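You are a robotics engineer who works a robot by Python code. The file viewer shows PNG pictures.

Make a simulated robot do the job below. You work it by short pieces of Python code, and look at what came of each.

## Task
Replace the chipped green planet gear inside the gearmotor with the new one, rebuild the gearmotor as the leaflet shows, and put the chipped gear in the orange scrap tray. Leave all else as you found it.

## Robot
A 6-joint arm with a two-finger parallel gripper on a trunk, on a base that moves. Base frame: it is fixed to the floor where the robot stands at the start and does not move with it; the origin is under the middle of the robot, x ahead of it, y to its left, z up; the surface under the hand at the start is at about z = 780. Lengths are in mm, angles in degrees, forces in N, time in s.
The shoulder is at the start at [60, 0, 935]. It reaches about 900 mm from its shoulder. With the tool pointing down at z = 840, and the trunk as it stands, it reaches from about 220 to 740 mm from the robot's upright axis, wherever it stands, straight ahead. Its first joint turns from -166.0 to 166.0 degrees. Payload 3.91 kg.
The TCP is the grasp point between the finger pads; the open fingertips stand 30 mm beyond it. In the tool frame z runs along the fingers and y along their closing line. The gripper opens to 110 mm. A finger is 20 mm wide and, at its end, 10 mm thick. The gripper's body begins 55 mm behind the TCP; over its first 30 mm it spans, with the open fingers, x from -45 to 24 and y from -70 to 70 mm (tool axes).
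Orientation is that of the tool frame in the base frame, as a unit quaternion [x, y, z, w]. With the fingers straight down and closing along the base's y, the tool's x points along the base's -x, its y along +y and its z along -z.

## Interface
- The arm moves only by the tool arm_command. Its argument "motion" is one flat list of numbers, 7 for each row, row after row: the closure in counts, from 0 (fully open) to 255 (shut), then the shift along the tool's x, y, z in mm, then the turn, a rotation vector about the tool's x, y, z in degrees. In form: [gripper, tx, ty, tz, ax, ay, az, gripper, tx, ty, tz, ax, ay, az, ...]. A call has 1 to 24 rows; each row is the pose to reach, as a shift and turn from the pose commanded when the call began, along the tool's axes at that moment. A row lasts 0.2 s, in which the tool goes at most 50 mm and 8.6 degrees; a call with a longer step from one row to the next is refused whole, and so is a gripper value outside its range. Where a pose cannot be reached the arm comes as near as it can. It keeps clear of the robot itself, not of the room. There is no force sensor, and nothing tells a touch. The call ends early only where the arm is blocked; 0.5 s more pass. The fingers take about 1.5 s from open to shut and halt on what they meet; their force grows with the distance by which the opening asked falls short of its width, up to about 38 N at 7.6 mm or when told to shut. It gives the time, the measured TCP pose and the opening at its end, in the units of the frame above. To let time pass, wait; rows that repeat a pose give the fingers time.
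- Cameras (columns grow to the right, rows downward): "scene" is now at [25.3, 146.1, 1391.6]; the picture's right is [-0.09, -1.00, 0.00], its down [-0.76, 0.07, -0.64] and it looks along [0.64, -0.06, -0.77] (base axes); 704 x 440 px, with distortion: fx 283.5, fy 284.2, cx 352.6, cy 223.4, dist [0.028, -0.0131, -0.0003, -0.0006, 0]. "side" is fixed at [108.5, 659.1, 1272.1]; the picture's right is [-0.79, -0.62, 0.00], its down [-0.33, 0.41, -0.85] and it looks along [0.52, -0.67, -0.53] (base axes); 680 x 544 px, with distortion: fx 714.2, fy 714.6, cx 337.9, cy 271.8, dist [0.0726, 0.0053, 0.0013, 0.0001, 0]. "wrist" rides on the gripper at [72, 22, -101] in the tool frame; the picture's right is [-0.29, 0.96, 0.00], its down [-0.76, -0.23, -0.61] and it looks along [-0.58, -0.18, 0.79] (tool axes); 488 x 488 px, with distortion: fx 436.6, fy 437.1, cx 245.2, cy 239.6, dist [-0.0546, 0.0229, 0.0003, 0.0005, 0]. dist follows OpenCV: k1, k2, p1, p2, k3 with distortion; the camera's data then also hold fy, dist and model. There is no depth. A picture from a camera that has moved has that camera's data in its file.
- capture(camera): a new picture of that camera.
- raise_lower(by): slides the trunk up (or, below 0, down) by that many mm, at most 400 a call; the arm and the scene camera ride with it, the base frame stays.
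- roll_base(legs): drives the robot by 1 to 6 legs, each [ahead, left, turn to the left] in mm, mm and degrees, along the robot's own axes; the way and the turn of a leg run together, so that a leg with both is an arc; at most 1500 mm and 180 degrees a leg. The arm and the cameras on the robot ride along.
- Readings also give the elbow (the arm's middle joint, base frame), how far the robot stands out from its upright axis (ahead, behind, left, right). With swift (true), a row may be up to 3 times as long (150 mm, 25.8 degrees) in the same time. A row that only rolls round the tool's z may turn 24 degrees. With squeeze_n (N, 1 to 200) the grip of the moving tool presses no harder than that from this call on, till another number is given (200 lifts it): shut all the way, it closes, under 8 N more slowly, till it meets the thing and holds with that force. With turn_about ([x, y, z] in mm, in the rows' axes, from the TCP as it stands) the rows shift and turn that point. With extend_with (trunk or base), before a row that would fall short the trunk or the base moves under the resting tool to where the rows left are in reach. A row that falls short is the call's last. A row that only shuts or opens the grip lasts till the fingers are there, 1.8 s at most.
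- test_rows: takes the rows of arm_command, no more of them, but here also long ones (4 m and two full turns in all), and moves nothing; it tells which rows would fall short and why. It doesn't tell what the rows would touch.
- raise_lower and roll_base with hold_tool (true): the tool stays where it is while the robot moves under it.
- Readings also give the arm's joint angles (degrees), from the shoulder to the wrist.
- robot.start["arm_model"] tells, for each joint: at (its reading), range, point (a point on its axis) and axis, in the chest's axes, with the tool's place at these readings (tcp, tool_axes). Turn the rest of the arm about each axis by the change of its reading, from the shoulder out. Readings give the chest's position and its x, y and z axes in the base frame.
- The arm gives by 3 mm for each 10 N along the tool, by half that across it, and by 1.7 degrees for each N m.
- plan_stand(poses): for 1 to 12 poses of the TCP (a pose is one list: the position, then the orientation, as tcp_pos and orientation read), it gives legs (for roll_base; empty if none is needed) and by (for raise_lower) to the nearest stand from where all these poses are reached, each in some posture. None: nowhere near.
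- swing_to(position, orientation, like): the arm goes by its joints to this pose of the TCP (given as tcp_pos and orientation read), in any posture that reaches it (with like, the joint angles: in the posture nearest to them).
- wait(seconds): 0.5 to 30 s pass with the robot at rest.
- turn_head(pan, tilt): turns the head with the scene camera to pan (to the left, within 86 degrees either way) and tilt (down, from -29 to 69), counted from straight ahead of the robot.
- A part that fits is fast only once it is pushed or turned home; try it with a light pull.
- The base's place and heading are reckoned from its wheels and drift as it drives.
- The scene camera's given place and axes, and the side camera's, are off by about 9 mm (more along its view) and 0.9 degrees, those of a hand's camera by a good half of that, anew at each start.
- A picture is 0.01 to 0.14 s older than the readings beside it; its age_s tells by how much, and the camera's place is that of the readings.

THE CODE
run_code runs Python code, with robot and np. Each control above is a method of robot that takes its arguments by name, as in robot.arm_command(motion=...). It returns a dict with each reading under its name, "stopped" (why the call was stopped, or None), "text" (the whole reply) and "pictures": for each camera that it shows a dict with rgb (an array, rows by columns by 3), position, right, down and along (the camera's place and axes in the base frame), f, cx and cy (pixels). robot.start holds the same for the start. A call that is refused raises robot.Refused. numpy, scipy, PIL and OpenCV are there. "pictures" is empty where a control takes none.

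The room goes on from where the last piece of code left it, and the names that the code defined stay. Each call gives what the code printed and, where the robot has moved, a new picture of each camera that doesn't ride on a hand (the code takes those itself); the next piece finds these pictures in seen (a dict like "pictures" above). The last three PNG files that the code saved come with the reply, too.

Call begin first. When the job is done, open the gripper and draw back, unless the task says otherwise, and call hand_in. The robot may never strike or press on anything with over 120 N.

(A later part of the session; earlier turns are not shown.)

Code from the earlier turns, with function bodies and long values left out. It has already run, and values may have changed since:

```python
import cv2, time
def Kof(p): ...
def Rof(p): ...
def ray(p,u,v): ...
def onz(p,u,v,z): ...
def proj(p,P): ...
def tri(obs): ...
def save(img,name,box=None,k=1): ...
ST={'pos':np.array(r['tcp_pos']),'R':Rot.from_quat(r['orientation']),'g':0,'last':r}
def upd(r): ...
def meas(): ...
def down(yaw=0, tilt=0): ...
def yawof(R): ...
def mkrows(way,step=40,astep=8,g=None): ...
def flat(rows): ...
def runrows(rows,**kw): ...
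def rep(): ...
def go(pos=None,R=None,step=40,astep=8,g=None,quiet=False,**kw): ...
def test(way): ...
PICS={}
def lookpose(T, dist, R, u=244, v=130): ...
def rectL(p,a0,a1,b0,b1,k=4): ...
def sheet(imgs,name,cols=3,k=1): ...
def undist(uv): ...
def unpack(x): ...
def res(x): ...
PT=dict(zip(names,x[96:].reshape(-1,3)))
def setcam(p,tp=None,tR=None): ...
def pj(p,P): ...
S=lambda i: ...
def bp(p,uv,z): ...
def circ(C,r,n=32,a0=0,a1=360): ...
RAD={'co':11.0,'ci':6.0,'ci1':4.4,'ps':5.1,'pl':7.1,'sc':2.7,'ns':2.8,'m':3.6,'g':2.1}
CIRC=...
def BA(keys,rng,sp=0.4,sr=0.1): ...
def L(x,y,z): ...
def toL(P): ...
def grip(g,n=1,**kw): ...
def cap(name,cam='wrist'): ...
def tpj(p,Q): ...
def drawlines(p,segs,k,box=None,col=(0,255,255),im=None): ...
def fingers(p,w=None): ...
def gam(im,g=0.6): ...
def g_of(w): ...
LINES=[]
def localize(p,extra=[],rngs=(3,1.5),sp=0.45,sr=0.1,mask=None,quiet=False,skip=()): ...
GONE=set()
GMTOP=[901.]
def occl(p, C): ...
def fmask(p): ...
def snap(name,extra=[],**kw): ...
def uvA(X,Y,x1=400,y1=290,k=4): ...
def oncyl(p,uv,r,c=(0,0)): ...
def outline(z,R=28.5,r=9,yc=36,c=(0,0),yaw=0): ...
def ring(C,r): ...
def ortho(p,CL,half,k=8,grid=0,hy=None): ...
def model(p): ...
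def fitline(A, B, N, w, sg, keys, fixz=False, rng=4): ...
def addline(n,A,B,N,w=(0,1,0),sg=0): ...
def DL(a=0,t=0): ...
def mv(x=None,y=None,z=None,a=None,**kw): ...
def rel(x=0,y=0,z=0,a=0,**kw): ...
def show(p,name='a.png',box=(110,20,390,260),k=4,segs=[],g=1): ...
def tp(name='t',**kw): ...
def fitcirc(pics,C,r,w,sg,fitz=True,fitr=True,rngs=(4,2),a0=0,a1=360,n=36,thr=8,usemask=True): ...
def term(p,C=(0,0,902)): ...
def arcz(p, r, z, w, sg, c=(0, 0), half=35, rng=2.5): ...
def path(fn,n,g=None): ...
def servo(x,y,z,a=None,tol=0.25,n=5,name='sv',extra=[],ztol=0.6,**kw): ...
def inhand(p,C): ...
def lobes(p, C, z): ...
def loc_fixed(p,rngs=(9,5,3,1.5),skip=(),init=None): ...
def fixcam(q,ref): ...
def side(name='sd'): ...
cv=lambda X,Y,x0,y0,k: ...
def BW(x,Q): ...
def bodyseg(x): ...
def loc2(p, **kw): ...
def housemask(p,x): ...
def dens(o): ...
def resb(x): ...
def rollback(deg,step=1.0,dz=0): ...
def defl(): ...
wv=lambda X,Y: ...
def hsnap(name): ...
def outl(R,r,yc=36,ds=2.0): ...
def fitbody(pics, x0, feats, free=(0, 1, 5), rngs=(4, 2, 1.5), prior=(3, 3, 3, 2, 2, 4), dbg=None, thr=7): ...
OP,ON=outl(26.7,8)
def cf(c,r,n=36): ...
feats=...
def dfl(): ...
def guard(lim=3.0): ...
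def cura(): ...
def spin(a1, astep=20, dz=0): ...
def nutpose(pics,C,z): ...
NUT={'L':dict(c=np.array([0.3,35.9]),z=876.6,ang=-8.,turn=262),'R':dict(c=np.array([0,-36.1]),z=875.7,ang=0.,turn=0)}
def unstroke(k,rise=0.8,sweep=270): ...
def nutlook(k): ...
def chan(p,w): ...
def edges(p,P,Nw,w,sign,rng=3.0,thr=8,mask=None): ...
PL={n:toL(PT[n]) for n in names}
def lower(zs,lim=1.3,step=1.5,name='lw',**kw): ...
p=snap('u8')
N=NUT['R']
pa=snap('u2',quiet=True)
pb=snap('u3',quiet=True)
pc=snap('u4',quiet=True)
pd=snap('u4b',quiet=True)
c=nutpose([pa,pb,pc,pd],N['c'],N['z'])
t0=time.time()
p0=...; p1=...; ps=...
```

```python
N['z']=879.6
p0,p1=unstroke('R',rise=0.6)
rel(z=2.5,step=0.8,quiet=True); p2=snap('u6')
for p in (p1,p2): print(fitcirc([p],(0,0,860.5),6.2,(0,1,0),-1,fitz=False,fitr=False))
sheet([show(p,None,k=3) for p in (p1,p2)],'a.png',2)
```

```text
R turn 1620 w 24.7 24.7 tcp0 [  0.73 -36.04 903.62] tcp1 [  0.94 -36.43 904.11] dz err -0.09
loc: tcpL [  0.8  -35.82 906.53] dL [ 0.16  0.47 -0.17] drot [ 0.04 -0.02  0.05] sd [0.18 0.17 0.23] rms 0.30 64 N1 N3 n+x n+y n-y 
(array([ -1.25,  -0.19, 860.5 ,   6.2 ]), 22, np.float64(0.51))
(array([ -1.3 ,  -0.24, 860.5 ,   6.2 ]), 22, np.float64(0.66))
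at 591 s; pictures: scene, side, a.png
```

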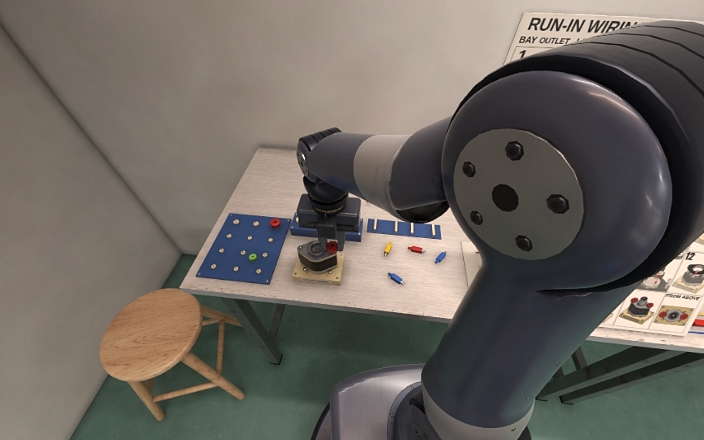

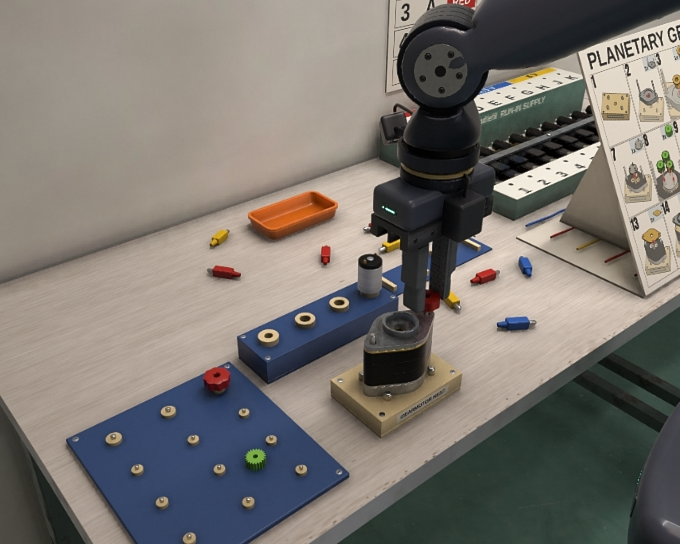

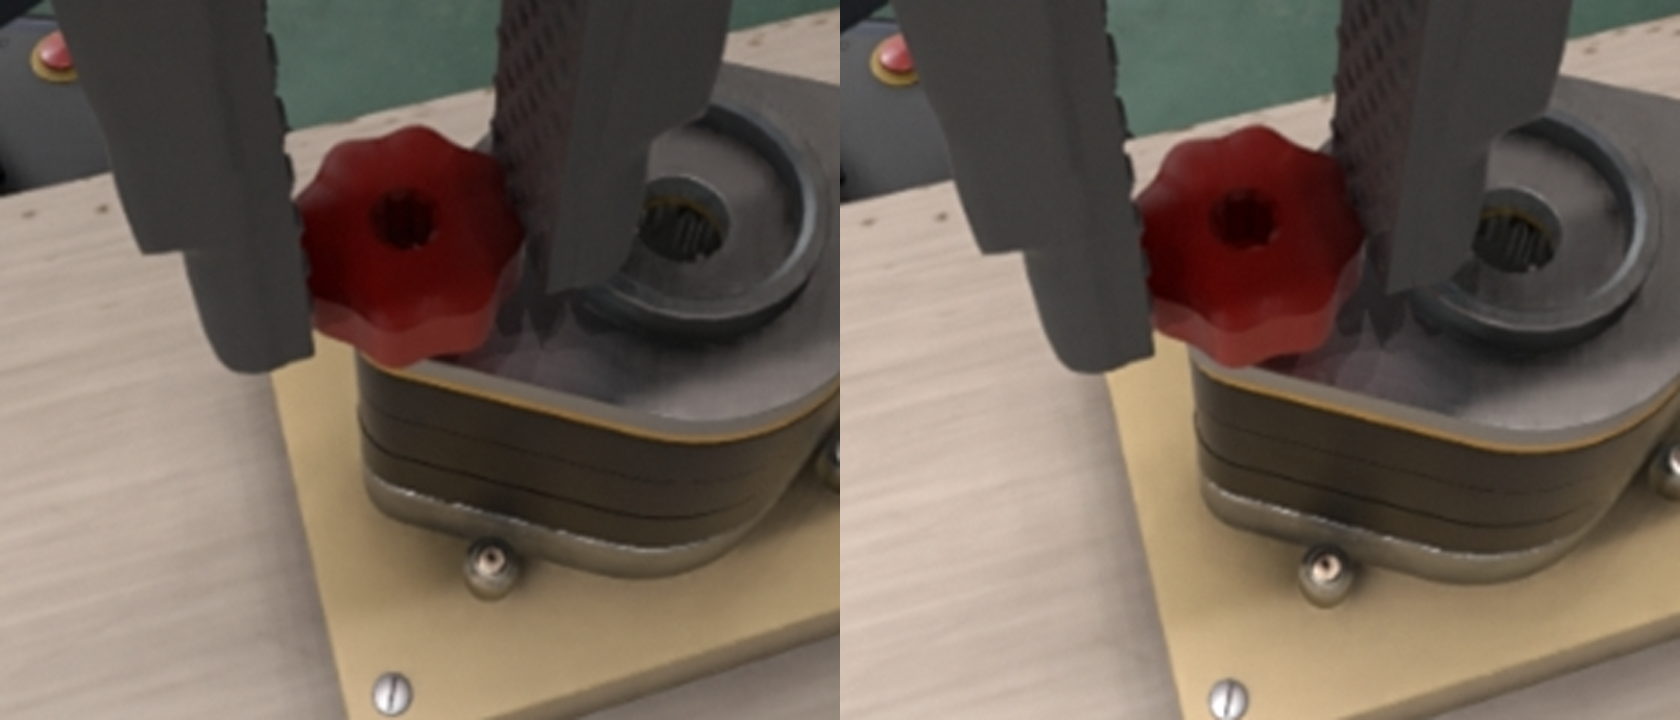

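```python
rel(z=10,step=2.5,quiet=True); guard(2); rel(z=15,step=8,quiet=True); spin(0)
mv(*PL['P01'][:2],930,0,quiet=True); GONE.add('P01')
p=servo(*PL['P01'][:2],836,step=20,name='u7',n=3)
t=toL(p['etp']); c=fitcirc([p],t+[0,0,-23.8],3.85,(1,0,0),-1,fitz=False,fitr=False); print(c,inhand(p,c[0][:3]))
p=lower((830,827.5,825.6)); 
ok=toL(p['etp'])[2]<827.6
if ok:
    mv(z=826.4,quiet=True); grip(g_of(34)); mv(z=860,step=10,quiet=True); p1=snap('u9'); mv(z=930,quiet=True); grip(g_of(70))
    GMTOP[0]=868
    mv(-15,0,930,0,quiet=True); pa=snap('c0'); mv(0,10,930,-90,quiet=True); pb=snap('c1'); mv(a=0,quiet=True); mv(0,-10,930,90,quiet=True); pc=snap('c2')
    xb=fitbody([pa,pb,pc],np.r_[0,0,800.4,0,0,0],feats,free=(0,1,2,3,4,5),rngs=(4,2,1.5))
    sheet([gam(ortho(p,(0,0,860.5),32,8,5,52),0.8) for p in (pa,pb,pc)]+[cv2.resize(show(p1,None,k=3),(832,512))],'a.png',2)
```

```text
servo 1 tcpL [112.93 194.33 835.59] cmd [113.46 194.72 836.22] drot [-0.05  0.12  0.17]
(array([112.99, 194.37, 811.79,   3.85]), 25, np.float64(0.68)) [-0.1   0.07 23.8 ]
 z 830.0 tcpL [113.16 194.41 829.74] dz -0.26 (meas -0.5) w 24.7
 z 827.5 tcpL [113.23 194.47 828.01] dz 0.51 (meas -0.2) w 24.7
 z 825.6 tcpL [113.2  194.38 828.03] dz 2.43 (meas 1.7) w 24.7
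at 605 s; pictures: scene, side
```

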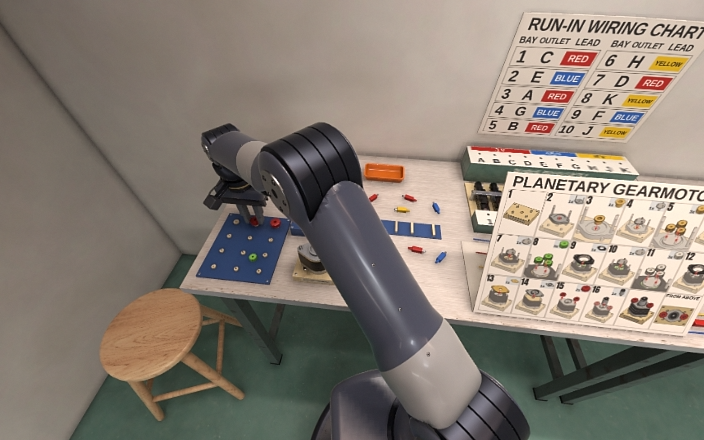

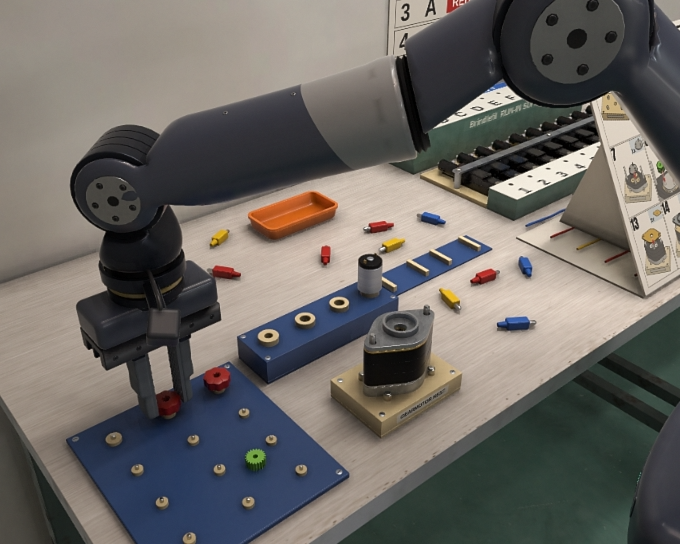

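```python
mv(z=827.4,quiet=True); grip(g_of(34)); mv(z=860,step=10,quiet=True); p1=snap('u9'); mv(z=930,quiet=True); grip(g_of(70))
GMTOP[0]=868
mv(-15,0,930,0,quiet=True); pa=snap('c0'); mv(0,10,930,-90,quiet=True); pb=snap('c1'); mv(a=0,quiet=True); mv(0,-10,930,90,quiet=True); pc=snap('c2')
xb=fitbody([pa,pb,pc],np.r_[0,0,800.4,0,0,0],feats,free=(0,1,2,3,4,5),rngs=(4,2,1.5))
sheet([gam(ortho(p,(0,0,860.5),32,8,5,52),0.8) for p in (pa,pb,pc)]+[cv2.resize(p1['rgb'][20:260,50:440][::-1,::-1],(832,512))],'a.png',2)
```

```text
loc: tcpL [113.14 194.4  859.71] dL [-0.31 -0.32 -0.29] drot [0.18 0.13 0.15] sd [0.12 0.1  0.08] rms 0.75 84 B1 B3 K1 P00 P12 
loc: tcpL [-15.32  -0.54 929.68] dL [-0.32 -0.54 -0.32] drot [0.06 0.02 0.18] sd [0.13 0.15 0.17] rms 0.38 169 C2 C3 K4 N2 N4 n-x n+y n-y r 
loc: tcpL [ -0.02  10.51 930.31] dL [-0.02  0.51  0.31] drot [ 0.06 -0.01  0.11] sd [0.21 0.21 0.29] rms 0.35 45 N2 n-x n+x n+y 
loc: tcpL [ -0.06  -9.97 929.53] dL [-0.06  0.03 -0.47] drot [-0.1  -0.09  0.18] sd [0.13 0.1  0.11] rms 0.39 222 B4 C2 C3 N3 P12 P22 P32 n-x n+x n-y 
fit [ -0.7   -0.02 800.92   0.46  -0.29   0.51] n 374 rms 0.81 sd [0.18 0.13 0.05 0.12 0.17 0.07]
at 622 s; pictures: scene, side, a.png
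```

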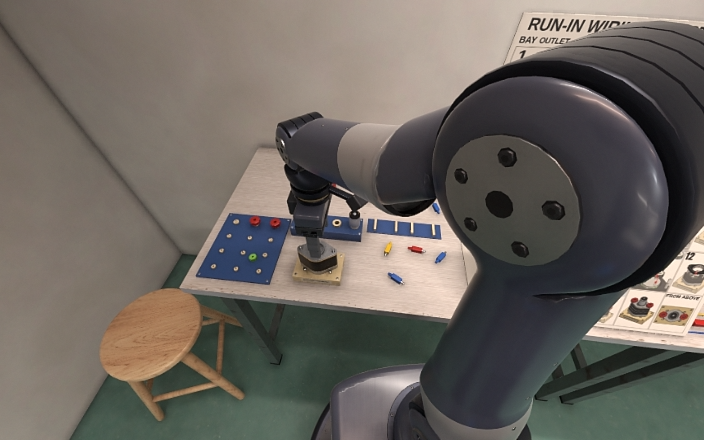

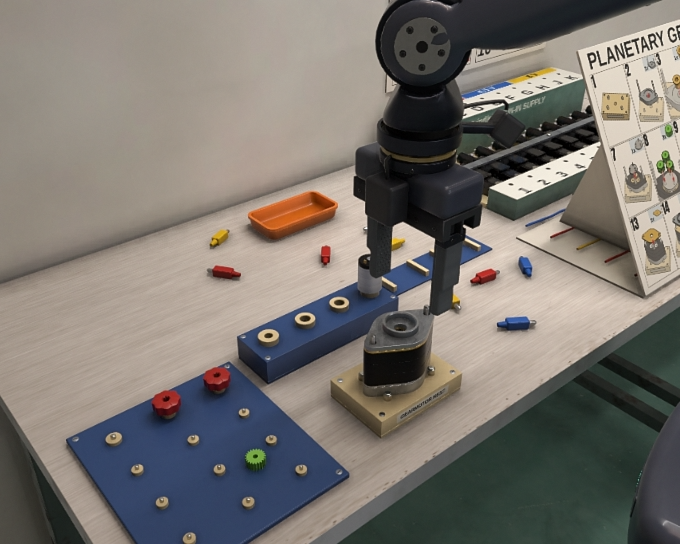

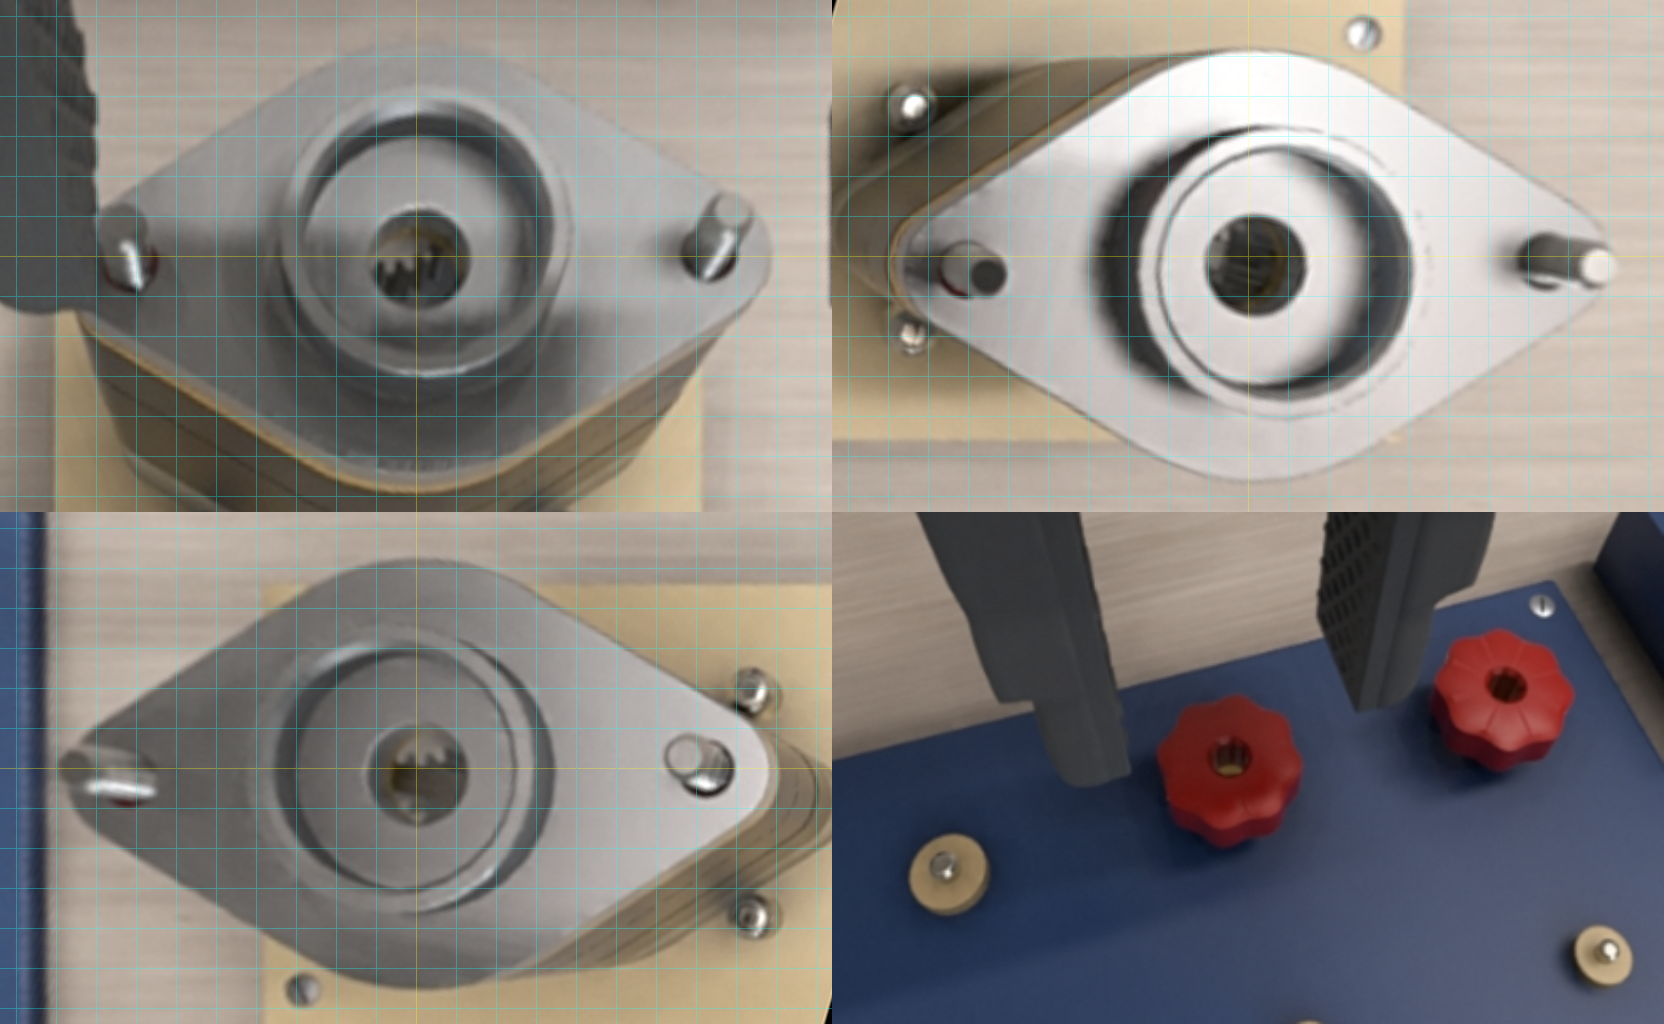

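```python
cv_c=toL(BW(xb,(0,0,63)))[:2]; print(cv_c)
grip(g_of(46)); p=servo(*cv_c,896,90.5,step=10,name='c3',n=3); p=lower((893.3,))
print(grip(255,squeeze_n=25)); p0=snap('c4')
rel(z=3,step=1,quiet=True); p1=snap('c5'); rel(z=10,step=2,quiet=True); guard(2.5); rel(z=15,step=5,quiet=True); p2=snap('c6')
sheet([show(p,None,(80,0,420,280),k=1.8) for p in (p0,p1,p2)],'a.png',3); save(side(),'b.png',(320,250,480,430),5)
```

```text
[-1.02 -0.53]
servo 2 tcpL [ -1.32  -0.61 896.1 ] cmd [ -1.53  -0.88 896.61] drot [0.   0.01 0.02]
 z 893.3 tcpL [ -1.4   -0.36 892.86] dz -0.44 (meas -0.1) w 46.5
33.9
loc: tcpL [ -0.91  -0.59 892.79] dL [ 0.62  0.29 -0.51] drot [-0.05  0.03  0.01] sd [0.12 0.13 0.15] rms 0.45 139 C1 C2 K1 N3 n-x n+x 
loc: tcpL [ -0.92  -0.43 895.66] dL [ 0.61  0.45 -0.64] drot [-0.1   0.05  0.04] sd [0.13 0.14 0.15] rms 0.44 140 C1 C2 K1 N3 n-x n+x 
loc: tcpL [ -1.35  -1.2  921.13] dL [ 0.18 -0.31 -0.17] drot [-0.14 -0.03  0.02] sd [0.14 0.12 0.15] rms 0.42 177 C1 C2 K1 N3 P12 P22 n-x n+x
at 634 s; pictures: scene, side, a.png, b.png
```

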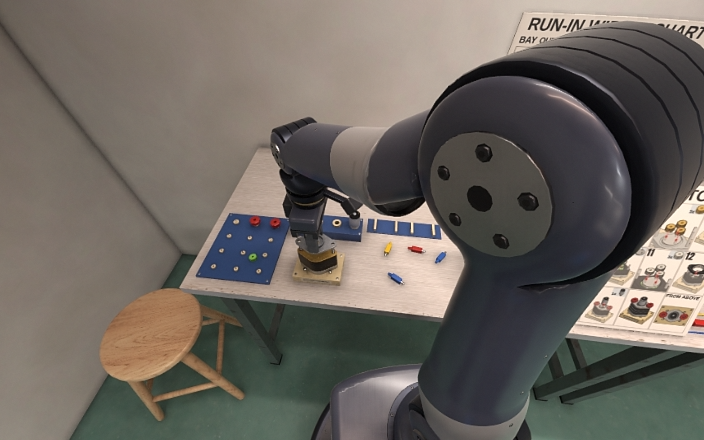

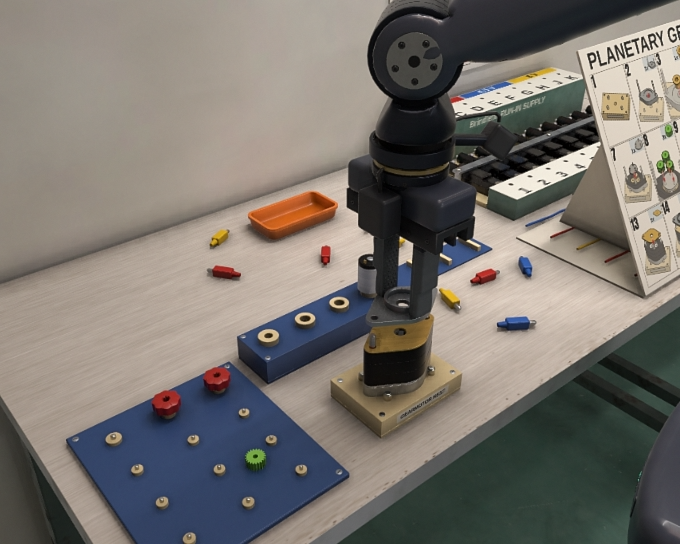

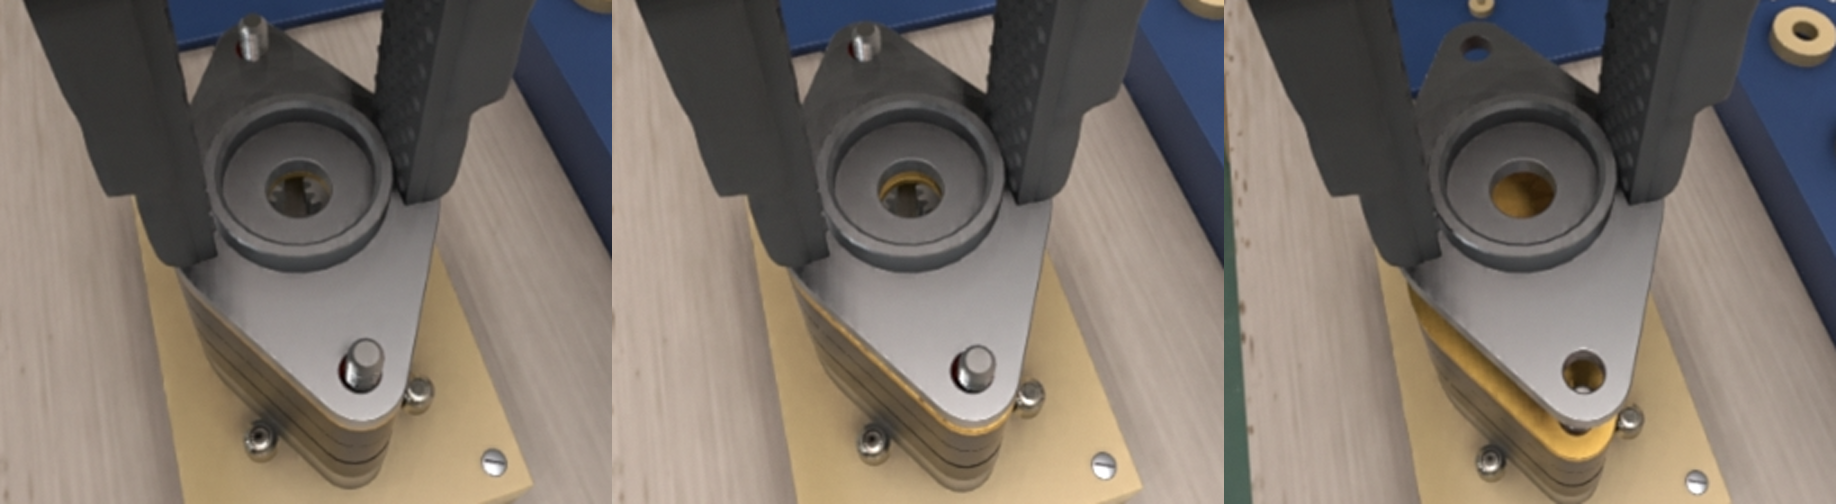

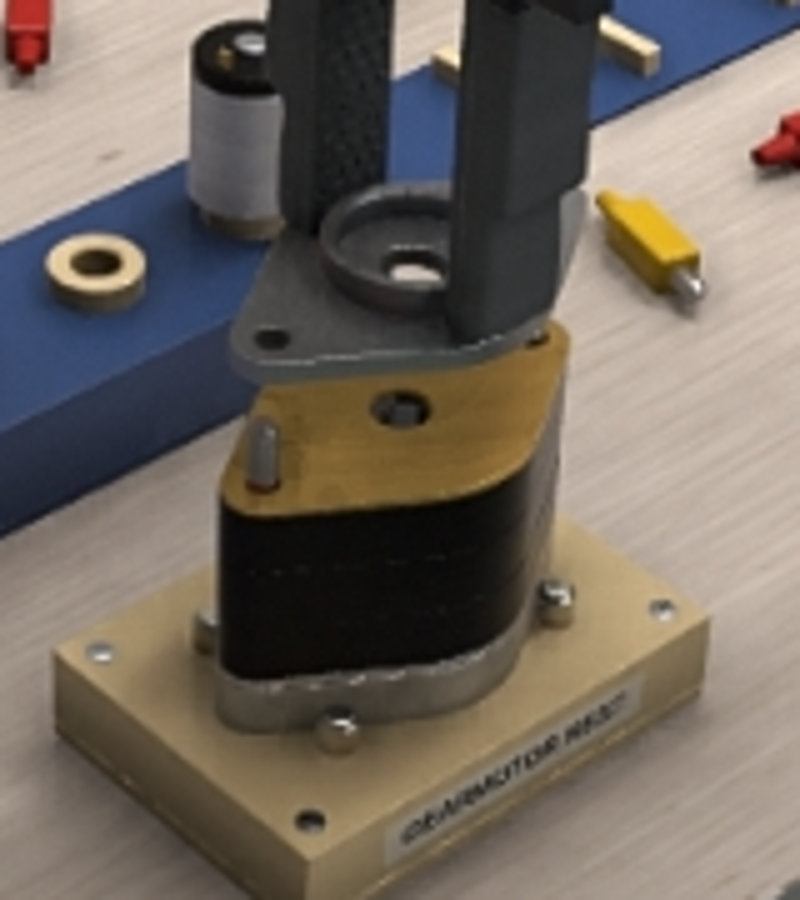

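```python
mv(z=935,quiet=True); mv(200,0,935,90,quiet=True); mv(z=850,step=25,quiet=True); p=snap('c7'); 
save(p['rgb'][:330][::-1,::-1],'a.png',None,2)
mv(z=824,step=8,quiet=True); p=lower((820,818,816.5,815.3))
```

```text
localize: no features
localize: no features
 z 820.0 tcpL [200.   0. 820.] dz 0.00 (meas 0.8) w 33.9
localize: no features
 z 818.0 tcpL [200.   0. 818.] dz 0.00 (meas -0.5) w 33.9
localize: no features
 z 816.5 tcpL [200.    0.  816.5] dz 0.00 (meas -0.1) w 33.9
localize: no features
 z 815.3 tcpL [200.    0.  815.3] dz 0.00 (meas -1.8) w 33.9
at 644 s; pictures: scene, side, a.png
```

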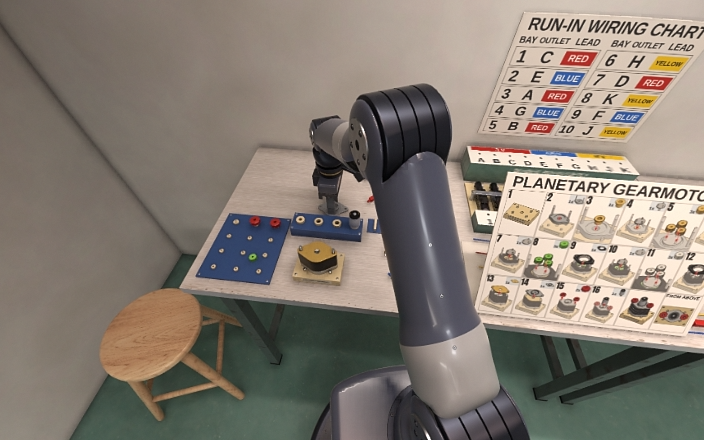

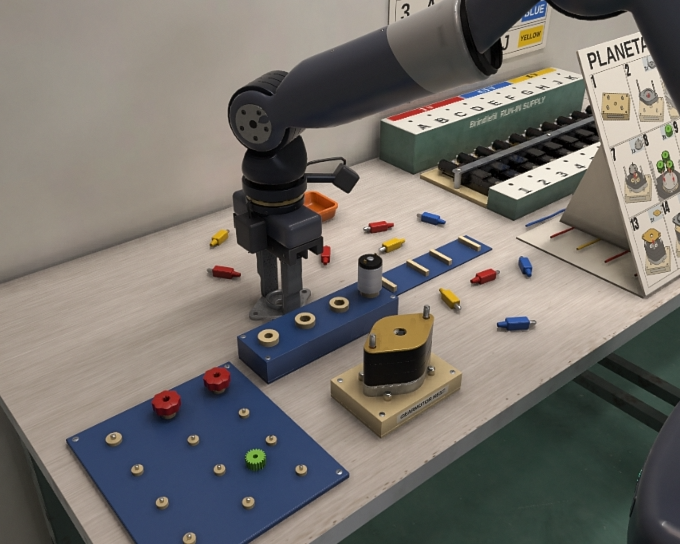

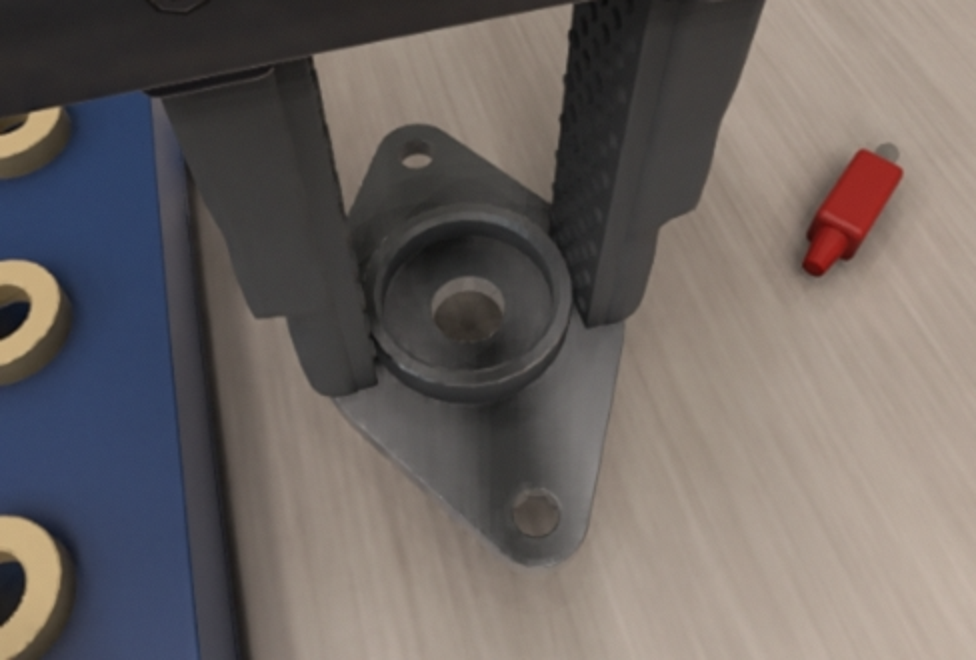

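```python
def touch(z0,z1,dz=1.0,lim=1.8):
    zs=[]
    for z in np.arange(z0,z1-1e-6,-dz):
        mv(z=z,step=1.5,quiet=True); e=dfl()[2]; zs.append((round(z,1),round(z+e,1)))
        if e>lim: break
    print('touch',[(float(a),float(b)) for a,b in zs]); return zs[-1][1]
zc=touch(814.3,810)
```

```text
touch [(814.3, 813.4), (813.3, 813.4), (812.3, 813.3), (811.3, 813.2)]
at 645 s; pictures: scene, side
```

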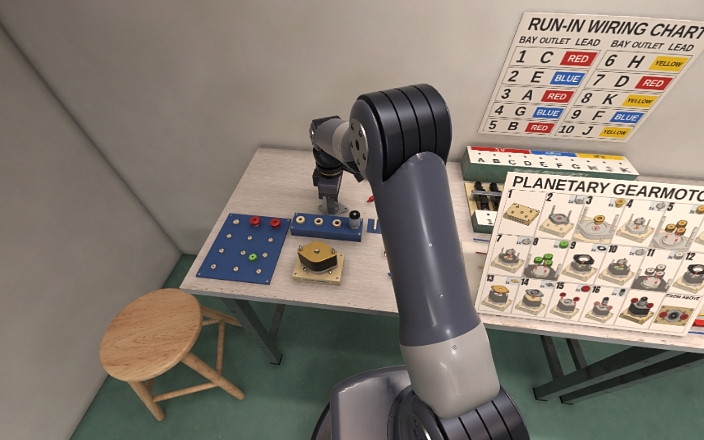

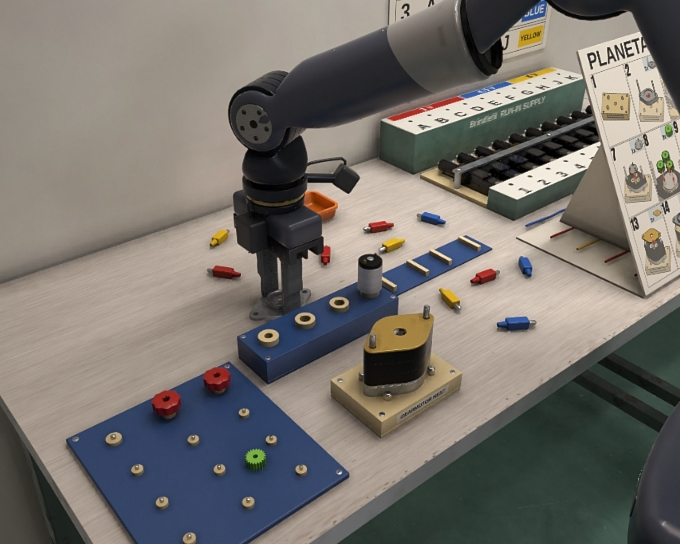

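```python
mv(z=813,quiet=True); grip(g_of(46)); p=cap('c8'); mv(z=930,step=25,quiet=True); grip(g_of(75))
print(fitline((147.6,-60,778),(147.6,60,778),(1,0,0),(1,0,0),-1,['S7','S8','S6'],rng=5),fitline((92,-60,778),(92,60,778),(-1,0,0),(1,0,0),-1,['S10','S1','A1','S5'],rng=5))
GMTOP[0]=857
mv(0,-10,925,90,quiet=True); pc=snap('b2'); mv(-15,0,925,0,quiet=True); pa=snap('b0'); mv(0,10,925,-90,quiet=True); pb=snap('b1')
fb=[(OP,ON,'all',(1,0,-1),1),(*cf((0,0,0),6.2),'near',(1,0,-1),-1)]
xb=fitbody([pa,pb,pc],np.r_[-1,-0.5,856,0,0,0.5],fb,free=(0,1,2,3,4,5),rngs=(4,2,1.5))
sheet([gam(ortho(p,(0,0,z),32,8,5,52),0.8) for p,z in ((pa,856),(pb,856),(pc,856),(pc,871))],'a.png',2)
```

```text
(array([-1.75,  0.09]), 6, np.float64(0.06401266823897553)) (array([0.02, 1.53]), 36, np.float64(0.09040595240662538))
loc: tcpL [ -0.28  -9.63 924.75] dL [-0.28  0.37 -0.25] drot [ 0.15  0.04 -0.  ] sd [0.12 0.09 0.1 ] rms 0.46 233 B4 C2 C3 N2 N3 P12 P22 P32 n-x n+x n+y n-y 
loc: tcpL [-15.13  -0.02 924.72] dL [-0.13 -0.02 -0.28] drot [-0.06 -0.02  0.01] sd [0.13 0.15 0.16] rms 0.35 146 C2 C3 K4 N2 N4 n-x n+y n-y r 
loc: tcpL [  0.13  10.29 924.91] dL [ 0.13  0.29 -0.09] drot [ 0.06 -0.01  0.09] sd [0.2  0.2  0.21] rms 0.30 59 N2 N3 n-x n+x n+y n-y 
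fit [ -1.07  -0.2  856.09  -0.62  -1.76   0.82] n 324 rms 0.70 sd [0.02 0.03 0.06 0.11 0.19 0.06]
at 658 s; pictures: scene, side, a.png
```

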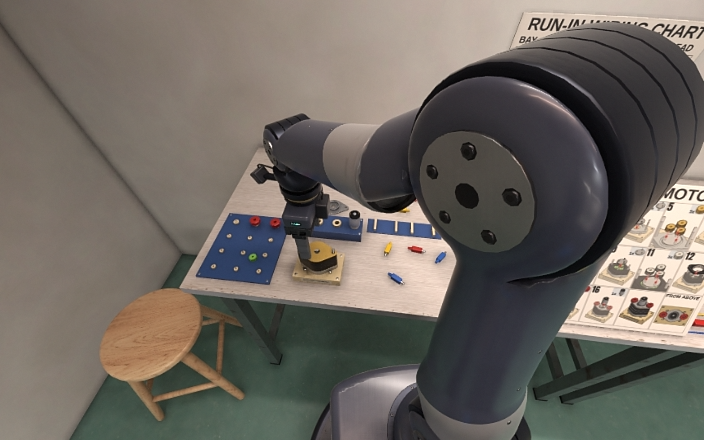

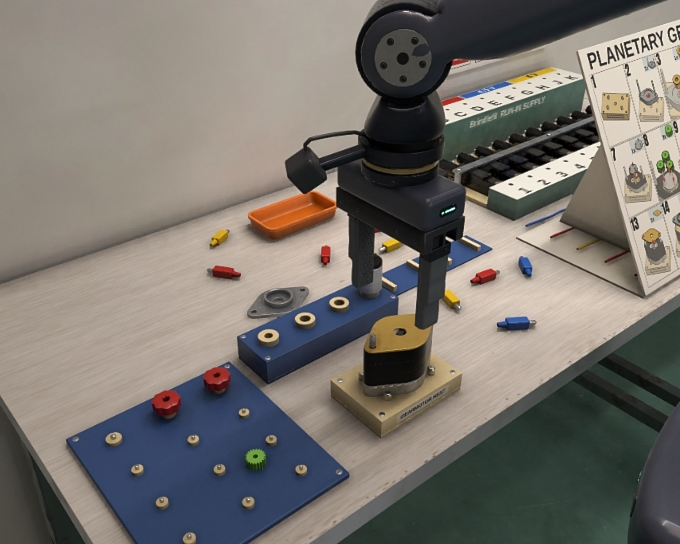

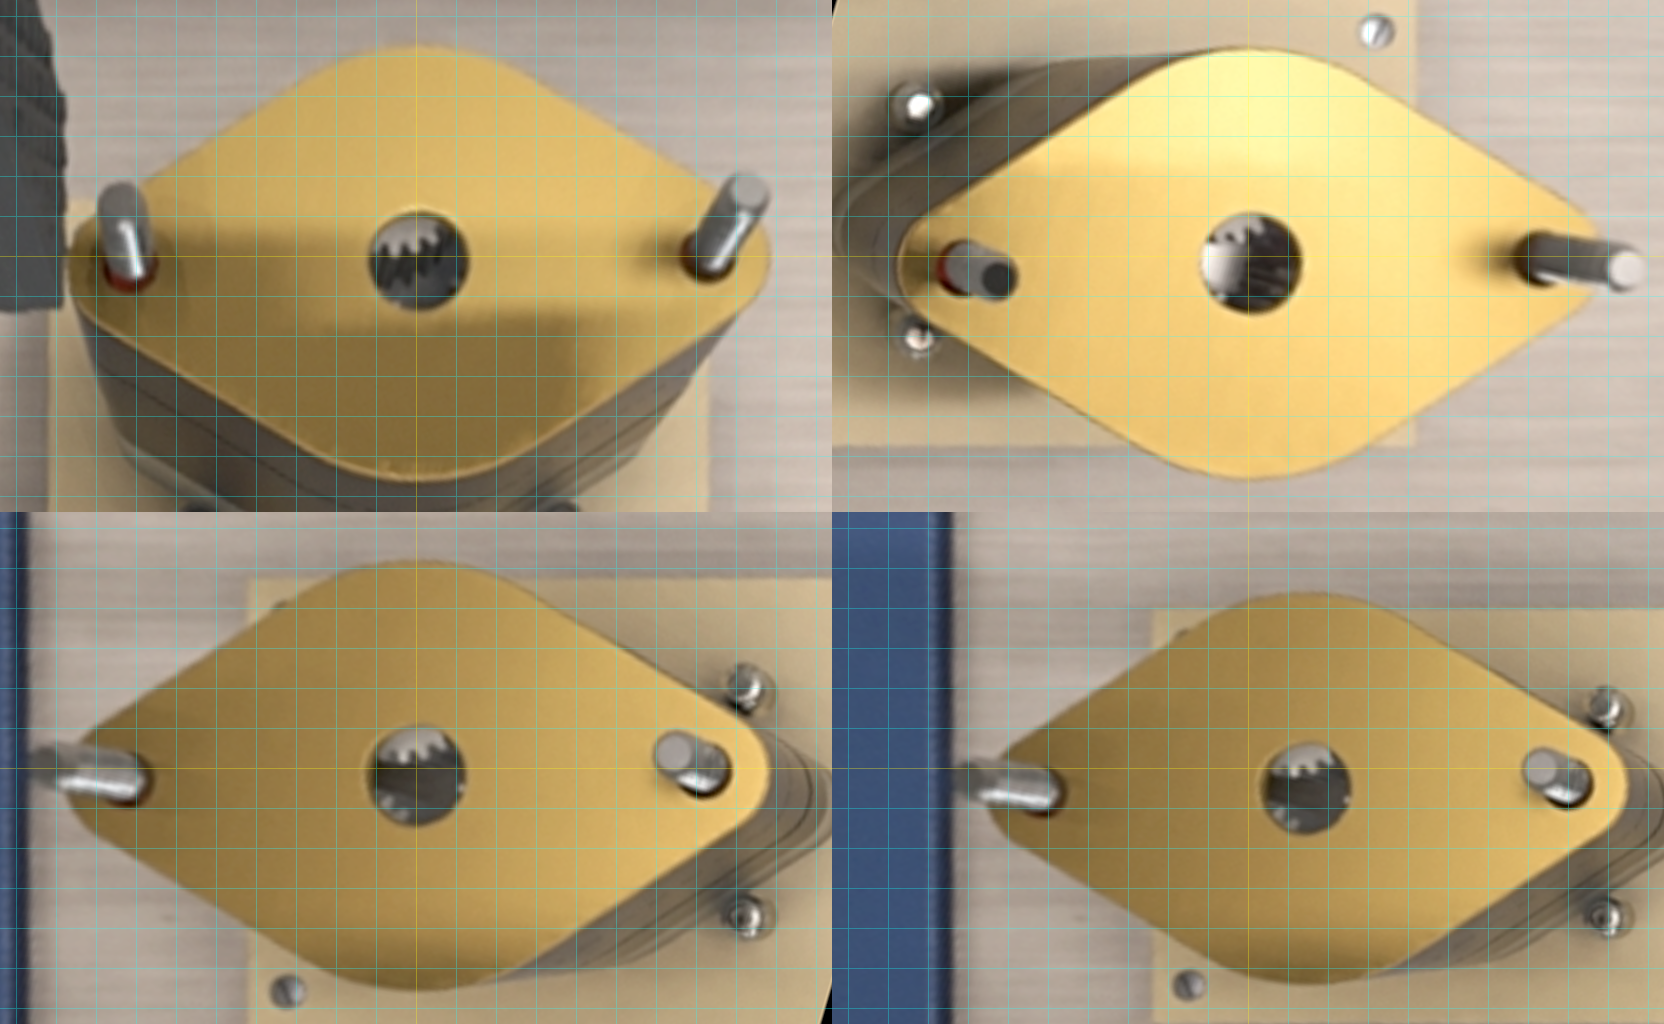

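```python
mv(a=0,quiet=True); mv(-1.0,-0.3,915,90.8,quiet=True); grip(g_of(22)); mv(z=891,step=8,quiet=True)
p=lower((888.5,887.5,886.5,885.8),lim=1.5,step=1)
zc_b=toL(p['etp'])[2]; mv(z=893,step=3,quiet=True); print(zc_b)
```

```text
z 888.5 tcpL [ -0.52  -0.83 888.32] dz -0.18 (meas -1.9) w 21.9
 z 887.5 tcpL [ -0.31  -0.21 887.88] dz 0.38 (meas -0.5) w 21.9
 z 886.5 tcpL [ -0.42  -0.19 887.85] dz 1.35 (meas 0.5) w 21.9
 z 885.8 tcpL [ -0.41  -0.3  885.74] dz -0.06 (meas 1.1) w 21.9
885.7371850821772
at 672 s; pictures: scene, side
```

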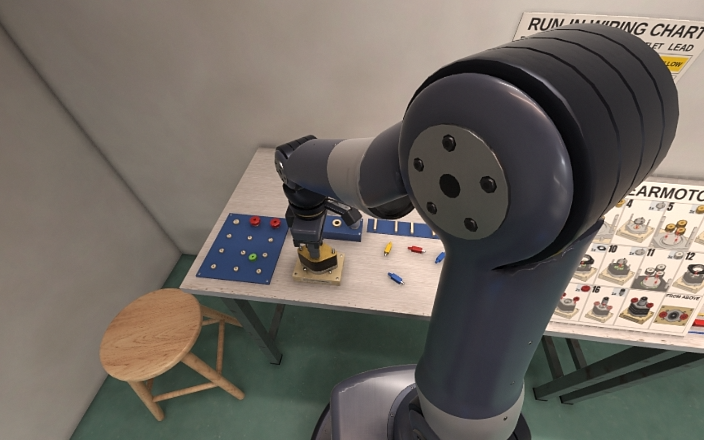

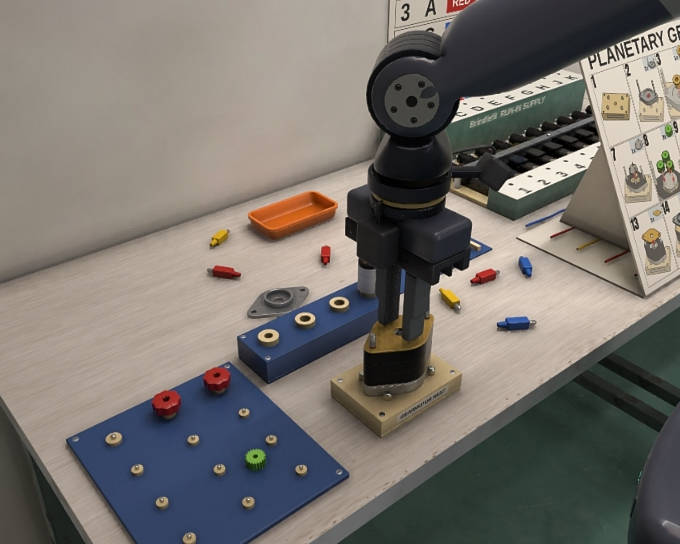

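```python
def locz(p,zs=(0,1.7,3.4),mask=None,**kw):
    # several starts in height, best support wins
    best=None; mask=fmask(p) if mask is None else mask
    for dz in zs:
        setcam(p,p['cpos']+[0,0,dz]); p.pop('dx',None); localize(p,quiet=True,sp=np.array([0.6,0.6,3.0]),mask=mask,**kw)
        sc_=score(p,mask)
        if best is None or sc_>best[0]+1: best=(sc_,p['etp'].copy(),p['etR'],p.get('dx',np.zeros(6)))
    setcam(p,best[1],best[2]); p['dx']=best[3]; p['score']=best[0]; return p
def score(p,mask):
    n=0
    for nm,ri,w,sg in CIRC:
        if nm in GONE: continue
        u=pj(p,PT[nm])
        if (PT[nm]-p['position'])@p['along']<50 or not(0<u[0]<488 and 0<u[1]<360): continue
        P,N=circ(PT[nm],RAD[ri],16); n+=edges(p,P,N,w,sg,0.6,8,mask)[2].sum()
    for nm,A,B,N_,w,sg in LINES[:4]:
        P=A+(B-A)*np.linspace(.08,.92,16)[:,None]
        if ((P-p['position'])@p['along']).min()<50: continue
        n+=edges(p,P,np.tile(N_,(16,1)),w,sg,0.6,8,mask)[2].sum()
    return n
def lower(zs,lim=1.3,step=1.5,name='lw',maskf=None,**kw):
    prev=0
    for z in zs:
        z0=toL(ST['pos'])[2]; mv(z=z,step=step,quiet=True); upd(robot.wait(seconds=0.5)); p=cap(name); e=dfl()
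        locz(p,(0,max(1.5,e[2]),max(3,prev+z0-z)) if (e[2]>0.3 or prev>0.4) else (0,1.5),mask=maskf(p) if maskf else None,**kw); t=toL(p['etp']); prev=t[2]-z
        print(' z %.1f'%z,'tcpL',t,'dz %.2f (meas %.1f)'%(prev,e[2]),'w',p['w'],'sc',p['score'],'drot',p['dx'][3:])
        if prev>lim or e[2]>lim+2: break
    return p
print(toL(locz(PICS['lw'])['etp']))
grip(g_of(62)); mv(z=889.5,step=2,quiet=True)
p=servo(-1.05,-0.25,886.3,step=1.5,name='b3',ztol=0.2,tol=0.45,n=7)
```

```text
[ -0.35  -0.26 888.02]
servo 2 tcpL [ -1.     0.16 886.29] cmd [ -1.03  -0.42 886.67] drot [ 0.06 -0.04 -0.  ]
at 677 s; pictures: scene, side
```

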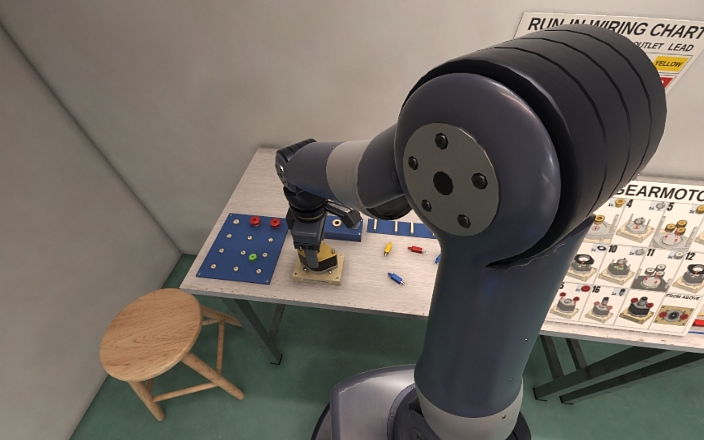

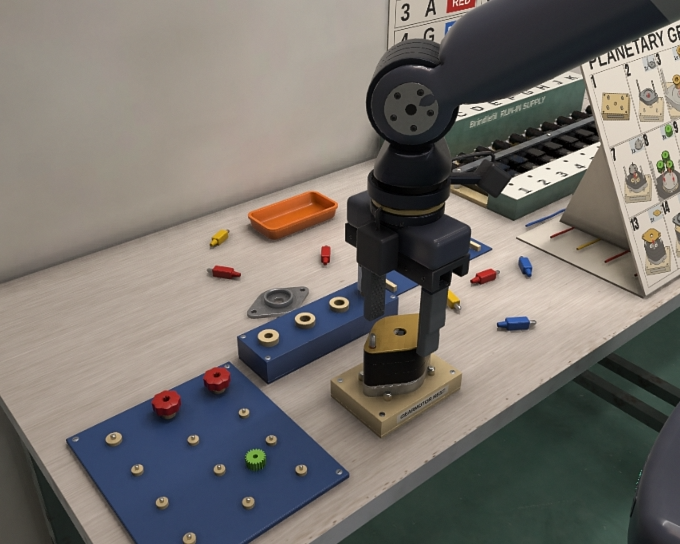

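```python
print(grip(255,squeeze_n=15)); p0=snap('b4')
rel(z=4,step=1,quiet=True); p1=snap('b5'); print(p1['w'])
sheet([show(p,None,(80,0,420,280),k=2.7) for p in (p0,p1)],'a.png',2); save(side(),'b.png',(330,270,470,410),6)
```

```text
52.8
loc: tcpL [ -0.79  -0.6  886.6 ] dL [ 0.23 -0.18 -0.07] drot [-0.   -0.07 -0.03] sd [0.13 0.16 0.16] rms 0.45 79 C2 N3 n-x n+x 
localize: no features
26.9
at 682 s; pictures: scene, side, a.png, b.png
```

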